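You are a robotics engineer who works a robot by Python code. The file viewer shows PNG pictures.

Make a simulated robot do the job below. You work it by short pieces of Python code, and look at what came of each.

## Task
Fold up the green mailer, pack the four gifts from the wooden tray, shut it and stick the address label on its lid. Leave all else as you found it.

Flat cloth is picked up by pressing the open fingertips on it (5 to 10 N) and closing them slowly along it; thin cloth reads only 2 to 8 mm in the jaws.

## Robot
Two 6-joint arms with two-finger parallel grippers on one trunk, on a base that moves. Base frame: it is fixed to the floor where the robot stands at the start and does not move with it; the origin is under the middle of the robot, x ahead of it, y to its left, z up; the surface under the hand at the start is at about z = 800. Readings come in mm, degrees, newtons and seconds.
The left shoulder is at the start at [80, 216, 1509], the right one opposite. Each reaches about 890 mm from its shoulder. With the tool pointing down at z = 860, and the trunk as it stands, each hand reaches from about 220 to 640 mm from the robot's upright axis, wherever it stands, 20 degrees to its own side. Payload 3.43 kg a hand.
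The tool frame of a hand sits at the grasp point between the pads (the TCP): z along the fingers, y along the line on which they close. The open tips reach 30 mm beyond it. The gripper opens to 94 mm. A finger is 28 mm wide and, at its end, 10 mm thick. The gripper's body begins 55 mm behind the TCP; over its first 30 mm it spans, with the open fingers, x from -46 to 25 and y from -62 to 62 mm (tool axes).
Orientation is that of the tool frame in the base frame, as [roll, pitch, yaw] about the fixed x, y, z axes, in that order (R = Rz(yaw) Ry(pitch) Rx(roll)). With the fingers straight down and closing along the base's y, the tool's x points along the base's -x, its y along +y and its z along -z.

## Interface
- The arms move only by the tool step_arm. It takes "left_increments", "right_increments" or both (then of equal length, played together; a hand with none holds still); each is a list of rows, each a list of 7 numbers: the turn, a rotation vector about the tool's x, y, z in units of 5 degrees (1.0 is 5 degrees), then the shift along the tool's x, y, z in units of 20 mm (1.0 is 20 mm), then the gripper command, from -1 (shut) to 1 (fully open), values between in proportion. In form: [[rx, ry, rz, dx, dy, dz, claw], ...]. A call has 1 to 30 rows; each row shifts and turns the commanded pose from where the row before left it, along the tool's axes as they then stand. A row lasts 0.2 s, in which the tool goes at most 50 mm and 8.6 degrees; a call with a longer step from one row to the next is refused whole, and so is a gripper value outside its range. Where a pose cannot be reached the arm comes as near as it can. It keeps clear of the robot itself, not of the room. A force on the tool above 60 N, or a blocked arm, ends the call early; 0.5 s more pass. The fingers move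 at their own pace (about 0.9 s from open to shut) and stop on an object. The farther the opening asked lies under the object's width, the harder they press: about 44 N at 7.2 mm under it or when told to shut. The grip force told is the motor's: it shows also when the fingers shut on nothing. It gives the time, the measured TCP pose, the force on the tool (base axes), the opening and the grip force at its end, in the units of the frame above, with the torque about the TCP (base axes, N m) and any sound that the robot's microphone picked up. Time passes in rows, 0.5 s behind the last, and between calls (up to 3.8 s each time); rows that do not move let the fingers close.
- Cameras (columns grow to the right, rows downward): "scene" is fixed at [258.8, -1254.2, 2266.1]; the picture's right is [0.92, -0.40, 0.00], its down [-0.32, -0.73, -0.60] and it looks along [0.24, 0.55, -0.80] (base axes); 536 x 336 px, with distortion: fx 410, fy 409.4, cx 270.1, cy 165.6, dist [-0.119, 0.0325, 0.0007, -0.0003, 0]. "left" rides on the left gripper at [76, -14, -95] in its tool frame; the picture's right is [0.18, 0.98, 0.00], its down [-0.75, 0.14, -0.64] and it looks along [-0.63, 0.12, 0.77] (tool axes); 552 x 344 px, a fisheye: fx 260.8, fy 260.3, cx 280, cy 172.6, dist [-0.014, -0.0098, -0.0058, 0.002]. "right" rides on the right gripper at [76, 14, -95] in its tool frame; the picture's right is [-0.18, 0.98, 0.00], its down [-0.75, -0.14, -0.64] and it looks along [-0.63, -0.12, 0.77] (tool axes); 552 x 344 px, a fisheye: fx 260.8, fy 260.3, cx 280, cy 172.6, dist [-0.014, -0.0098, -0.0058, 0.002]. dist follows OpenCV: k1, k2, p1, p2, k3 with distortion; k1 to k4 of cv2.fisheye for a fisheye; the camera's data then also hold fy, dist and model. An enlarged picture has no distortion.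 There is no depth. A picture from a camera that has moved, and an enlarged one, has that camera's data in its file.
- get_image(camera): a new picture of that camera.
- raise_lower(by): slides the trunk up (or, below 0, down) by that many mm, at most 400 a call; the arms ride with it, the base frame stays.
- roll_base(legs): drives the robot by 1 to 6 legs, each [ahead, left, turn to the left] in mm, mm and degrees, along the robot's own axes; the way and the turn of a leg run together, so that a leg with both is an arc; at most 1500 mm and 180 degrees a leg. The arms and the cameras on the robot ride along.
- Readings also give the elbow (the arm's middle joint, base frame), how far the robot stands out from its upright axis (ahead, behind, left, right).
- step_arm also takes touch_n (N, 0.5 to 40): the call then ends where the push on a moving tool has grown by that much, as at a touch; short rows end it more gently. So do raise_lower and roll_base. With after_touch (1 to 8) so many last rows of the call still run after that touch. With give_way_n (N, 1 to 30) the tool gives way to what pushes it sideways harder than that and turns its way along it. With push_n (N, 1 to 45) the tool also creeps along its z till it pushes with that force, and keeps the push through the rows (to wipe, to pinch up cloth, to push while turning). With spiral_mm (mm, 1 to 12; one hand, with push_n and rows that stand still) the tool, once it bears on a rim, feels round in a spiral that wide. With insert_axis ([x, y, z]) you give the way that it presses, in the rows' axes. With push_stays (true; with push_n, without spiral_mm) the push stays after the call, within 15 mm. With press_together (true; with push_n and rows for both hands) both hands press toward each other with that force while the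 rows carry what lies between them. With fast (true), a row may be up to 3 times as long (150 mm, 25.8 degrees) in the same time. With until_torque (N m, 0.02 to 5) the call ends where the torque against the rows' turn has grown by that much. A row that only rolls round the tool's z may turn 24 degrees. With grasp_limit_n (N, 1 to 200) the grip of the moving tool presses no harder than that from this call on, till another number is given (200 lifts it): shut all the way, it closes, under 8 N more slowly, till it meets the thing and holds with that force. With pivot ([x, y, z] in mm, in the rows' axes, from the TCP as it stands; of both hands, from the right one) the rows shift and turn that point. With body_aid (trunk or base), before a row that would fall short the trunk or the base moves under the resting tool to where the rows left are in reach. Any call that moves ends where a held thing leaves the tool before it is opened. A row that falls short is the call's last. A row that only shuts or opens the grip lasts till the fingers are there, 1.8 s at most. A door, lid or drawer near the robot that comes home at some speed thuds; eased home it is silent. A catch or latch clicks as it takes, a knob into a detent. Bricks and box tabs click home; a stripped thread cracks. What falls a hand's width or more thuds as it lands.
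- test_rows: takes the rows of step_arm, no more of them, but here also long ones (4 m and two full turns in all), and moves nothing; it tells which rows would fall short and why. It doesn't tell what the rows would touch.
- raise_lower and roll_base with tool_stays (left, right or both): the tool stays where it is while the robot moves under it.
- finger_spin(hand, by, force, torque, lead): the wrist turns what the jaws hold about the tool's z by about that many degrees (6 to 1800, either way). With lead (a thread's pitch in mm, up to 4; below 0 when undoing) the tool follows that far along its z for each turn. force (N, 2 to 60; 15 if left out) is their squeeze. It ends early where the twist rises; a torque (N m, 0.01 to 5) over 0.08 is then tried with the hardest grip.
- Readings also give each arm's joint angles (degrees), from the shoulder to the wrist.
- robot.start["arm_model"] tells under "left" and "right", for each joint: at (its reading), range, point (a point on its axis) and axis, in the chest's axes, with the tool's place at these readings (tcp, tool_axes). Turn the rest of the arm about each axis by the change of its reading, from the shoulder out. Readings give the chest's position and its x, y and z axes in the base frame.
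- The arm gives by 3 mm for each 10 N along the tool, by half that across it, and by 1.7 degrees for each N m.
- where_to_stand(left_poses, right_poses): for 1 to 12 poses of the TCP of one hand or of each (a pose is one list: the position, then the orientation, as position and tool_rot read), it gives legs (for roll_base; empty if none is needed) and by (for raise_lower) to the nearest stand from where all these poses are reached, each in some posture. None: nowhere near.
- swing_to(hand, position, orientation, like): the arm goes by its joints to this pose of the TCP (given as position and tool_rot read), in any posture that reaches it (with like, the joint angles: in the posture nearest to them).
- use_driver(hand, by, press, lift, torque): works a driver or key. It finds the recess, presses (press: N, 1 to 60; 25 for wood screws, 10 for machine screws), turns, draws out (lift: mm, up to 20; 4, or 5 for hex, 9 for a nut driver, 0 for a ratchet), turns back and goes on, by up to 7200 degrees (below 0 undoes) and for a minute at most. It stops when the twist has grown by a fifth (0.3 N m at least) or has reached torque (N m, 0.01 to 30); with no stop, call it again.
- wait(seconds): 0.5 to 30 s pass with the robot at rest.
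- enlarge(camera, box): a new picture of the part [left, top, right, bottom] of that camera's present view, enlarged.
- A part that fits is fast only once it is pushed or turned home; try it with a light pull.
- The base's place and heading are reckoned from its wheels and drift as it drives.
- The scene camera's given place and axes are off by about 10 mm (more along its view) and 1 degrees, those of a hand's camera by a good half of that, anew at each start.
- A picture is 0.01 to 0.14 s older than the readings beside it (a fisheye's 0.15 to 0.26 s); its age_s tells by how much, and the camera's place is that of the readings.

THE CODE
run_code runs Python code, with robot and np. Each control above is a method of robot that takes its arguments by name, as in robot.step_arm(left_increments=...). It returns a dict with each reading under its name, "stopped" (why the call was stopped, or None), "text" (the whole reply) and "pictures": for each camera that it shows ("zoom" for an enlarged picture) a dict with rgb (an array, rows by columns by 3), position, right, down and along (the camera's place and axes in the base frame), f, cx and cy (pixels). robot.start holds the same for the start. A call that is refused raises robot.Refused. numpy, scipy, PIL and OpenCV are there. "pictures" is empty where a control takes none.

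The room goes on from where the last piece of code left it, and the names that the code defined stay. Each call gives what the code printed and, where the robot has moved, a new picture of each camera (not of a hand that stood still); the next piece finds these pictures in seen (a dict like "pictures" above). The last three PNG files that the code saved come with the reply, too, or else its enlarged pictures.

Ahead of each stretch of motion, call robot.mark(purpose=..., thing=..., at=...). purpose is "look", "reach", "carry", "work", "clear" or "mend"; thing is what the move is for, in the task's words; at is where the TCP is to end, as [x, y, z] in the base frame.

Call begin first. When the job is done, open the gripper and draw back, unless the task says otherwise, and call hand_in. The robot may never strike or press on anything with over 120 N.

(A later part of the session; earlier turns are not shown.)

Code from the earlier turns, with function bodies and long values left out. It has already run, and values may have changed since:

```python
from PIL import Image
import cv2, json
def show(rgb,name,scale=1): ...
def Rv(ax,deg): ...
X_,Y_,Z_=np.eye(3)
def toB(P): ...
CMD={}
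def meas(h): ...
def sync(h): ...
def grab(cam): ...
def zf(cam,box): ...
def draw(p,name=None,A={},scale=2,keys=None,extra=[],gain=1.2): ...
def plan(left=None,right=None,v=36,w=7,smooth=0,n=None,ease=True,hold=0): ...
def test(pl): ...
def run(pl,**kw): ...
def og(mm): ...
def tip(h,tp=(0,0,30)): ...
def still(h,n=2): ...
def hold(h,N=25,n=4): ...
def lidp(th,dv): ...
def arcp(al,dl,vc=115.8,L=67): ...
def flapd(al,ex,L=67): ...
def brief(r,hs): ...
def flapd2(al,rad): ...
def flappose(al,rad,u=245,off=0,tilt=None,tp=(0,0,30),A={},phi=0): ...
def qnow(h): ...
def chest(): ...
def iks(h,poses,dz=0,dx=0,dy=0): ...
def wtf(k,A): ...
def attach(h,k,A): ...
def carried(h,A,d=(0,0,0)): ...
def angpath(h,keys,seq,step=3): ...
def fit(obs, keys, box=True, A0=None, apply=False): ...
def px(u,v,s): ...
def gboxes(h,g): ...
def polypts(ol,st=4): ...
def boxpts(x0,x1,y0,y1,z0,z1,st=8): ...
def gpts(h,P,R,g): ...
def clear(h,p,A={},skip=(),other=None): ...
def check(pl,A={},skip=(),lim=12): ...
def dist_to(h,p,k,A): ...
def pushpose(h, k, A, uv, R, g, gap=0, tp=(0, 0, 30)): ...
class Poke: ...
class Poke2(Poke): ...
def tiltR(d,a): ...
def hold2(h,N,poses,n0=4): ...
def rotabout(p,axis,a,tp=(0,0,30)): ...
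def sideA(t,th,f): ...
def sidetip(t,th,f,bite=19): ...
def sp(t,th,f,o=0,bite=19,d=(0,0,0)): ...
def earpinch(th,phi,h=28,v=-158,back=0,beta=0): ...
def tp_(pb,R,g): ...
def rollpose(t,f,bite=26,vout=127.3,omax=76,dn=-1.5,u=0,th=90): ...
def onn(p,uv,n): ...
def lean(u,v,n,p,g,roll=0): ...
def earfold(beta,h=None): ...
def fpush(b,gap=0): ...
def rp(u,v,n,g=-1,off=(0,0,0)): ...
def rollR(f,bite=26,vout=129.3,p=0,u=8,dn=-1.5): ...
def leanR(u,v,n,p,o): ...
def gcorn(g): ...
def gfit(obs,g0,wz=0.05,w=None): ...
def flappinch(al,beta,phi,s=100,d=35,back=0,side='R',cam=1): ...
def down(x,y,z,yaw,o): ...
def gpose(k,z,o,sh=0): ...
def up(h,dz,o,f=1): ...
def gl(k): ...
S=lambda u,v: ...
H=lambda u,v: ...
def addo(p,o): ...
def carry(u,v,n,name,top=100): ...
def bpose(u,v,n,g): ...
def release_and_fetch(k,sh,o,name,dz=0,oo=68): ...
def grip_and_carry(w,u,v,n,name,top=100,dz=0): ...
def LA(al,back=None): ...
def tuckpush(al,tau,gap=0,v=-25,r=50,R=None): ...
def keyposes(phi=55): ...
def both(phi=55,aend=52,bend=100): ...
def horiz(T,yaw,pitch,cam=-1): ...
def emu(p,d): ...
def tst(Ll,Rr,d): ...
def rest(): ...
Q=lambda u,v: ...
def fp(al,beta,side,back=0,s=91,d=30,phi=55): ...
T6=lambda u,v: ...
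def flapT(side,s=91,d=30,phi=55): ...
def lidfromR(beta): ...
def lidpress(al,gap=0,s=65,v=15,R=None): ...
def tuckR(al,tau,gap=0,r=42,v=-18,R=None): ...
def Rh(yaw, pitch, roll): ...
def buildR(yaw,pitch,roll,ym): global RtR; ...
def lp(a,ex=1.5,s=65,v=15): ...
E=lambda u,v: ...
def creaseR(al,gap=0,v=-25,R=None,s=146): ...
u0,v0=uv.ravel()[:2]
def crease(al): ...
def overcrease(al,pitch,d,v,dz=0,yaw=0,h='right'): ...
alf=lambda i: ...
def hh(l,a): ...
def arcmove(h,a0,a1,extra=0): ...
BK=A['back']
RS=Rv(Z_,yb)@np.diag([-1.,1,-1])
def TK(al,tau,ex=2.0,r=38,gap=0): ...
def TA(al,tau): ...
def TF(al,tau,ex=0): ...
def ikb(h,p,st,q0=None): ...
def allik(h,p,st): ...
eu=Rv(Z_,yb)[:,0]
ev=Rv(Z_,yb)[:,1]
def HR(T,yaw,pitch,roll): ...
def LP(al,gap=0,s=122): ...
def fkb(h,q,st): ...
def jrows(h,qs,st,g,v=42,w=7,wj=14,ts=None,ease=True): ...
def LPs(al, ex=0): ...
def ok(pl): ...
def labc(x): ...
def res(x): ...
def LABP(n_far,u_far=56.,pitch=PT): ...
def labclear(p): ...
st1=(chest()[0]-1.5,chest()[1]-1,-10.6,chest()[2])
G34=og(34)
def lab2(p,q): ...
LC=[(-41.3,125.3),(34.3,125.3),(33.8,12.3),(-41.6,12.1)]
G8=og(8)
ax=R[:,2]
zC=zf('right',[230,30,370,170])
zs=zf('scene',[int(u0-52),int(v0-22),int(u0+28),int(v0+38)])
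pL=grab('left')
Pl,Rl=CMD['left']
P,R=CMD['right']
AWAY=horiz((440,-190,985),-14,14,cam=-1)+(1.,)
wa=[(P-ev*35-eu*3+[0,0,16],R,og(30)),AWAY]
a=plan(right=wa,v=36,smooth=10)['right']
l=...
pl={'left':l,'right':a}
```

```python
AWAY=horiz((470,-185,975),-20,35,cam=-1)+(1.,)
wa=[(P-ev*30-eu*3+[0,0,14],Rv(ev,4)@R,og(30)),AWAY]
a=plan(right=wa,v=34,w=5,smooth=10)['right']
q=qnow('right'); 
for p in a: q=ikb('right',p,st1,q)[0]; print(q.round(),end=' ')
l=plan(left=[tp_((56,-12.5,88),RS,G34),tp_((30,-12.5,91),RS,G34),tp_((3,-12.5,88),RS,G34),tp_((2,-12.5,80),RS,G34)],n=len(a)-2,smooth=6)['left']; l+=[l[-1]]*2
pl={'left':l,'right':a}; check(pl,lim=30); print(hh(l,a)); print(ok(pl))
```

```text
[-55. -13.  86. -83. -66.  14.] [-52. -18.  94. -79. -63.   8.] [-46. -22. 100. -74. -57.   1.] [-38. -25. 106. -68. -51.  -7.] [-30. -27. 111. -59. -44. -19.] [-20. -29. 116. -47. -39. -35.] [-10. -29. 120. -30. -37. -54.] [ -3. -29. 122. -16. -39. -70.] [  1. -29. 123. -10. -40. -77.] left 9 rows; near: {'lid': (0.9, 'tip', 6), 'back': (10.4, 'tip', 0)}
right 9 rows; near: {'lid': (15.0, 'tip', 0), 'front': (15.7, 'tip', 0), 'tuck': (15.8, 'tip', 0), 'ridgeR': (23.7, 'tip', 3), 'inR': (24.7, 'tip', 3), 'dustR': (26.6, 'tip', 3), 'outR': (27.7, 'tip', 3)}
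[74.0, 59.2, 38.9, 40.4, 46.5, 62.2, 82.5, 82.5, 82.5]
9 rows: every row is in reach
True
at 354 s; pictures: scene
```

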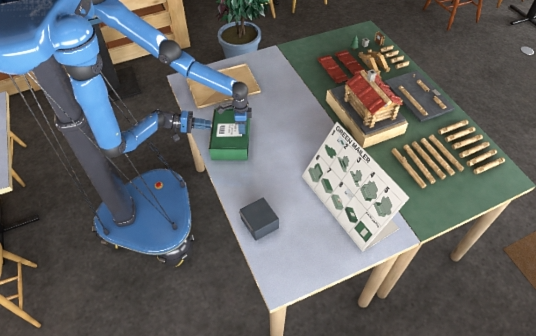

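```python
robot.mark(purpose='work',thing='address label',at=l[-1][0].round(0).tolist())
r=run(pl); print(toB(tip('left')).round(1))
Pl,Rl=CMD['left']
r=run({'left':[(Pl,Rl,G34)]*5},push_n=15); print(toB(tip('left')).round(1))
l=plan(left=[tp_((2,-12.5,89),RS,G34),tp_((-18,-12.5,91),RS,G34),tp_((-39,-12.5,88),RS,G34),tp_((-40,-12.5,80),RS,G34)],n=5,smooth=4)['left']
assert ok({'left':l})
robot.mark(purpose='work',thing='address label',at=l[-1][0].round(0).tolist())
r=run({'left':l}); print(toB(tip('left')).round(1))
Pl,Rl=CMD['left']
r=run({'left':[(Pl,Rl,G34)]*5},push_n=15); print(toB(tip('left')).round(1))
zs=zf('scene',[int(u0-52),int(v0-22),int(u0+28),int(v0+38)]); show(zs['rgb'],'a.png',2)
```

```text
t 356.4 stopped: None []
   left P [577.8 -27.8 909.1] c-m [ 0.6 -0.4  3.4] 0.2 F [1.3, 0.1, 5.3] T [-0.05, -0.08, 0.01] open 33.9 0.1 q [-34, 30, 0, 57, 0, -88, 20]
   right P [ 446.  -177.   992.8] c-m [ 0.9  0.4 -0.6] 0.5 F [0.5, -0.2, 0.0] T [0.04, 0.0, 0.01] open 94.1 0.0 q [2, -29, 0, 123, -10, -39, -78]
[  1.4 -12.3  76.6]
t 357.5 stopped: None []
   left P [577.7 -27.8 908.8] c-m [0. 0. 0.] 0.0 F [-2.3, 3.6, 15.0] T [-0.02, -0.15, 0.02] open 33.9 0.0 q [-34, 31, 0, 57, 0, -87, 20]
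   right P [ 444.2 -177.1  991.5] c-m [2.7 0.5 0.7] 0.6 F [-0.3, 1.0, 0.6] T [0.01, 0.01, 0.0] open 94.1 0.0 q [2, -29, 0, 123, -10, -39, -78]
[  1.4 -12.3  76.3]
5 rows: every row is in reach
t 359.0 stopped: None []
   left P [539.6 -11.7 908.7] c-m [0.5 0.8 3.8] 0.2 F [1.9, -0.8, 4.4] T [0.03, -0.09, 0.0] open 33.9 0.2 q [-35, 23, 0, 70, 0, -92, 21]
   right P [ 446.2 -177.   992. ] c-m [0.7 0.4 0.2] 0.5 F [-0.6, 0.0, -0.1] T [0.01, -0.03, -0.04] open 94.1 0.0 q [2, -29, 0, 123, -10, -39, -78]
[-40.2 -13.6  76.2]
t 360.1 stopped: None []
   left P [539.5 -11.7 908.3] c-m [0. 0. 0.] 0.0 F [-0.4, 1.6, 15.0] T [0.04, -0.22, 0.02] open 33.9 0.1 q [-35, 23, 0, 69, 0, -92, 21]
   right P [ 444.4 -177.5  992.7] c-m [ 2.5  0.9 -0.5] 0.5 F [0.0, 0.3, -0.3] T [0.02, 0.03, -0.02] open 94.1 0.1 q [2, -29, 0, 123, -10, -39, -78]
[-40.2 -13.6  75.8]
at 360 s; pictures: scene, right, left, a.png
```

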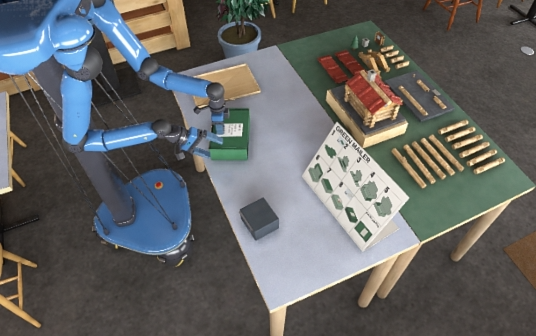

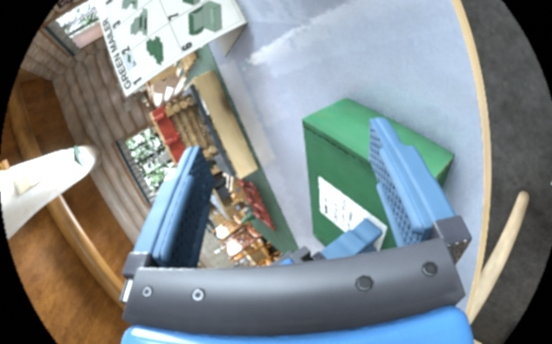

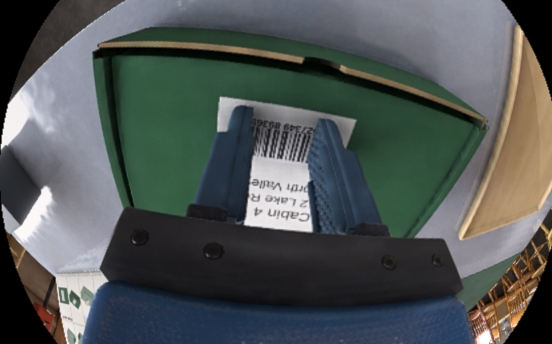

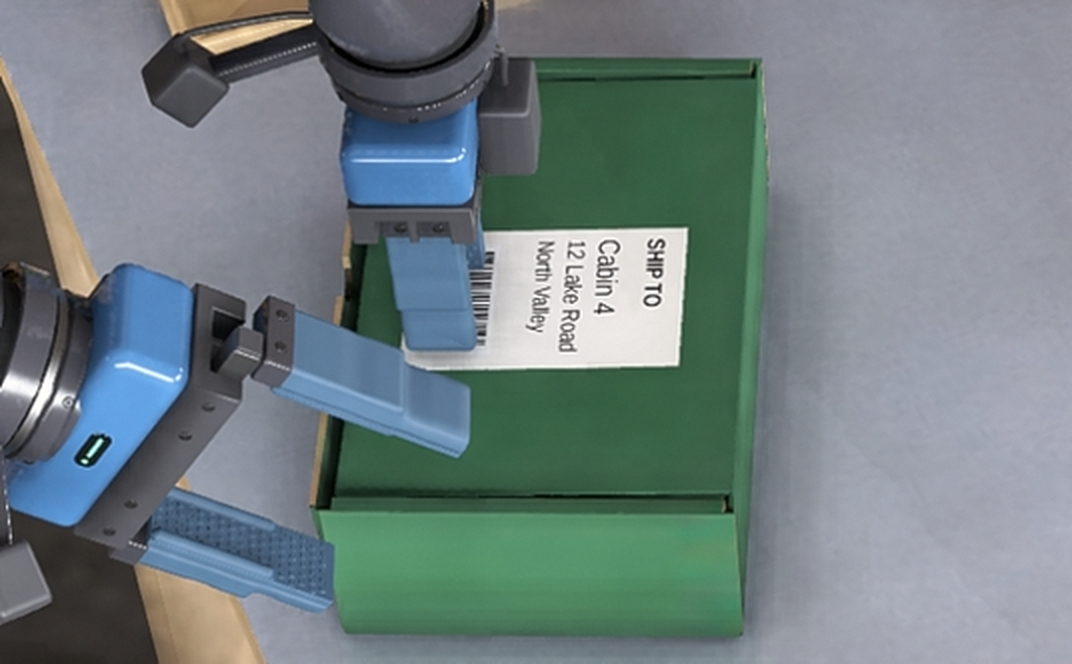

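```python
Pl,Rl=CMD['left']
END=(np.array([470,200,1010.]),Rv(Z_,14)@Rv(Y_,-8)@RS,1.)
l=plan(left=[(Pl+[0,0,28],RS,G34),(Pl+[-12,35,75],RS,1.),END],v=36,smooth=12)['left']
check({'left':l},lim=40)
assert ok({'left':l})
robot.mark(purpose='clear',thing='green mailer with the address label',at=END[0].round(0).tolist())
r=run({'left':l})
zs=zf('scene',[int(u0-42),int(v0-22),int(u0+28),int(v0+38)]); draw(zs,'a.png',scale=2,keys=[],gain=1.15)
zC=zf('right',[280,80,480,270]); show(zC['rgb'],'b.png',2)
pL=grab('left'); show(pL['rgb'],'c.png',2)
```

```text
left 10 rows; near: {'lid': (12.3, 'tip', 0), 'tuck': (28.5, 'tip', 0), 'front': (32.9, 'tip', 0)}
10 rows: every row is in reach
t 362.6 stopped: None []
   left P [ 471.1  202.5 1002.5] c-m [-1.1 -2.5  7.5] 0.6 F [-1.1, 0.7, 0.2] T [0.01, 0.03, -0.02] open 94.0 0.0 q [-20, -7, 0, 125, -6, -112, 18]
   right P [ 444.7 -177.9  992.7] c-m [ 2.2  1.3 -0.5] 0.5 F [0.2, 0.2, 0.1] T [0.04, 0.02, -0.02] open 94.1 0.1 q [2, -29, 0, 124, -10, -39, -78]
at 363 s; pictures: scene, left, a.png, b.png, c.png
```

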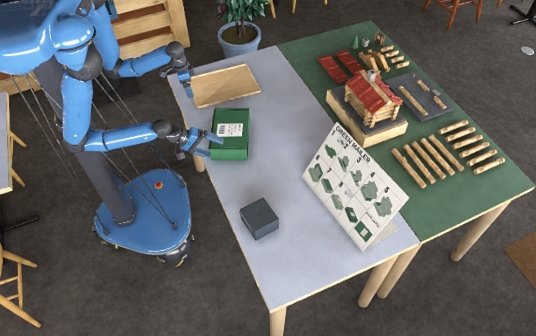

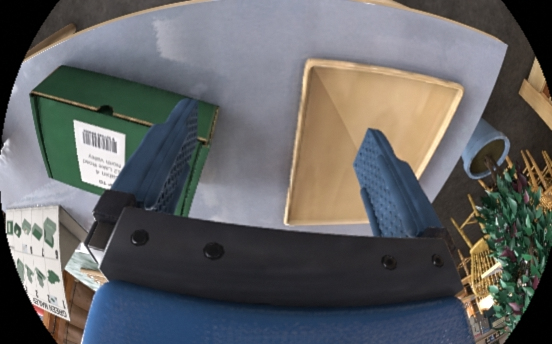

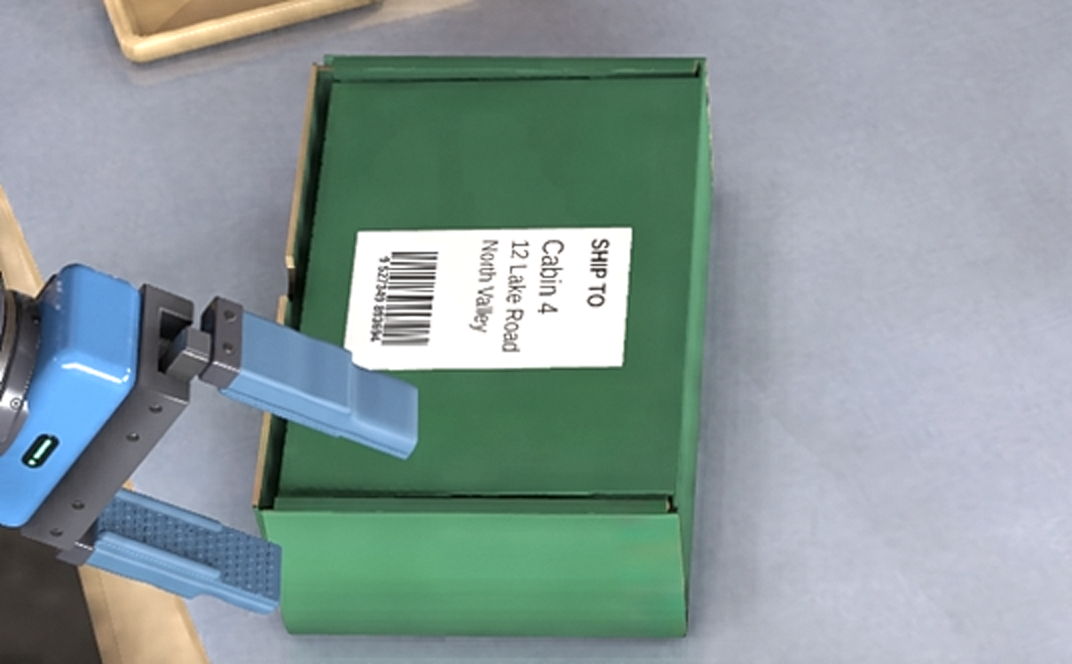

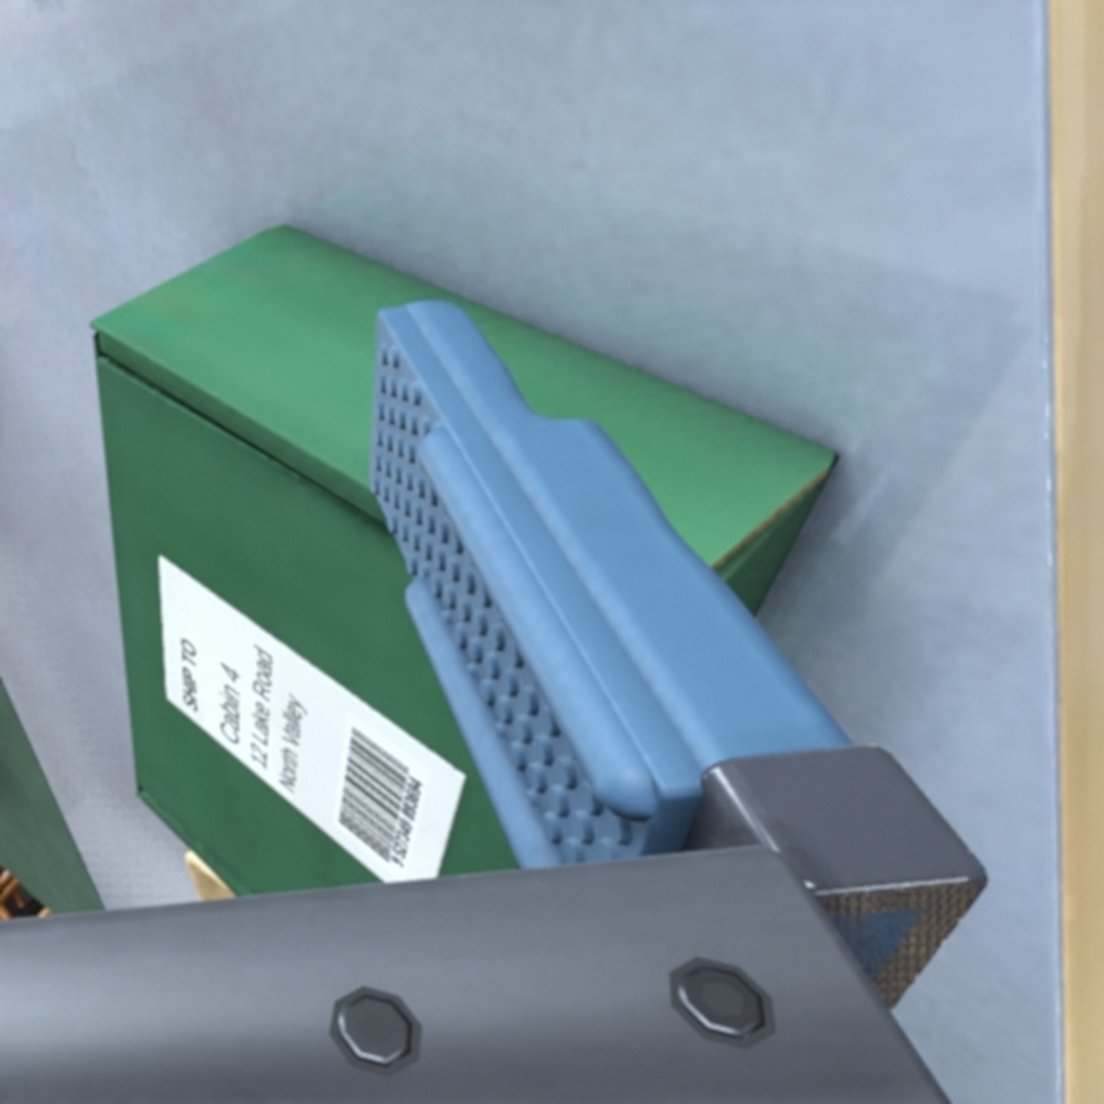

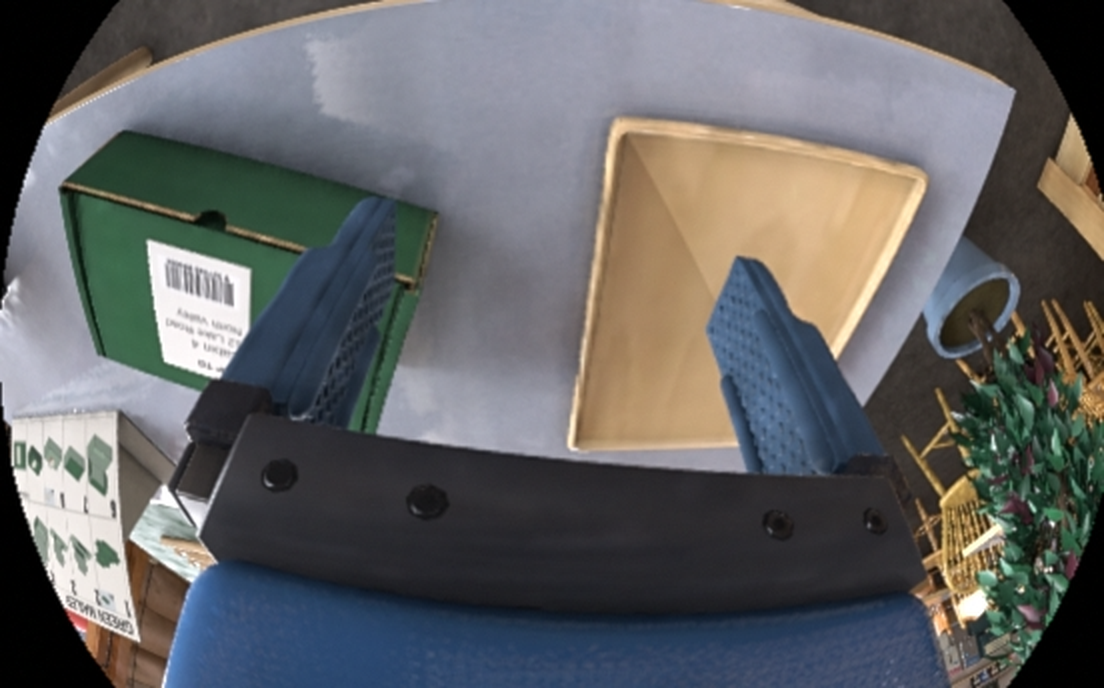

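```python
p0=robot.start['pictures']['scene']['rgb']; p1=grab('scene')['rgb']
d=np.abs(cv2.GaussianBlur(p0.astype(float),(3,3),0)-cv2.GaussianBlur(p1.astype(float),(3,3),0)).max(2)
Image.fromarray(np.vstack([np.hstack([p0,p1]),np.hstack([np.repeat(np.clip(d*4,0,255).astype(np.uint8)[...,None],3,2),p1*0])])).resize((1608,1008),Image.LANCZOS).save('a.png')
zsh=zf('scene',[295,118,415,255]); show(zsh['rgb'],'b.png',2)
zs2=zf('scene',[int(u0-42),int(v0-22),int(u0+28),int(v0+38)])
obs=[(zs2,px(678,514,2),'outR',(81,-201.6,-1.3)),(zs2,px(686,633,2),'outR',(81,-123.75,-1.3)),(zs2,px(265,511,2),'outR',(-81,-201.6,-1.3)),(zs2,px(288,632,2),'outR',(-81,-123.75,-1.3)),
(zs2,px(706,58,2),'outL',(81,201.6,-1.3)),(zs2,px(254,506,2),'front',(-156.3,-122,-1.3)),(zs2,px(314,64,2),'front',(-156.3,122,-1.3)),(zs2,px(331,83,2),'lid',(314.1,114.3,-1.3))]
A=fit(obs,['front','lid'],A0=LA(0),apply=False); print('lid angle',180-BK-A['lid'])
for h in ('left','right'): print(h,clear(h,meas(h)+(1.,))[:2])
```

```text
box [583.1 -14.1 802.5] -24.59 angles {'front': 86.6, 'lid': 91.0} res [0.6 0.9 0.5 0.2 0.1 0.3 0.2 0.4]
lid angle -2.001143971093825
left [(117.9, 'front', 'tip'), (120.5, 'lid', 'tip')]
right [(80.1, 'outR', 'tip'), (80.4, 'ridgeR', 'tip')]
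at 363 s; pictures: a.png, b.png
```

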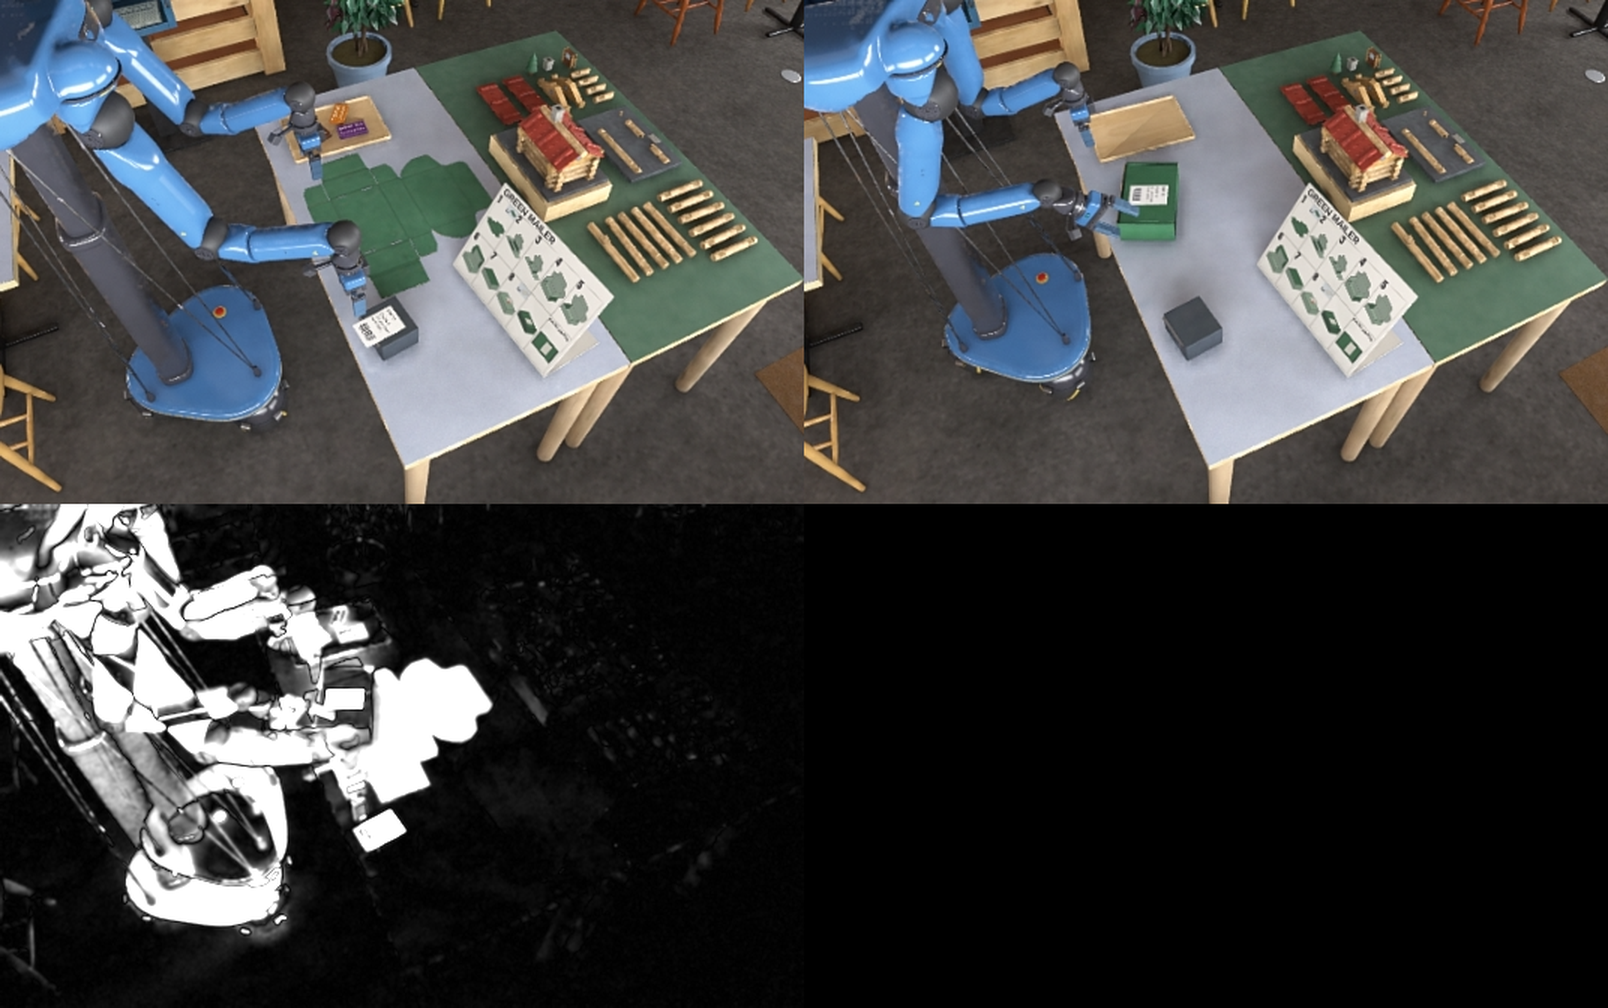

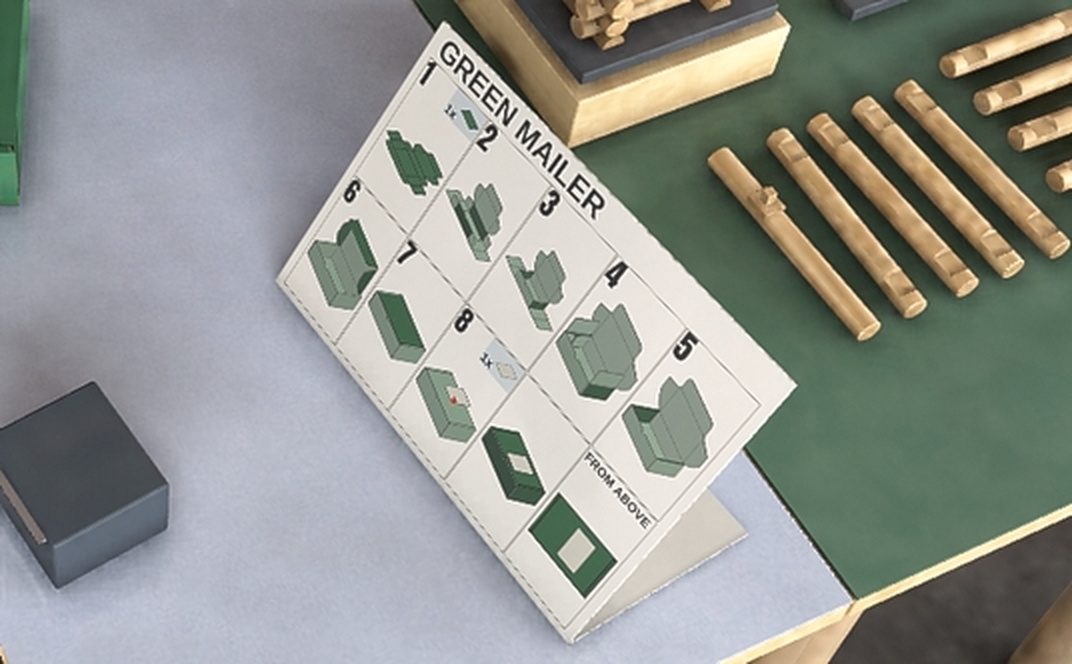

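Request:
hand_in()

```text
Handed in.
```

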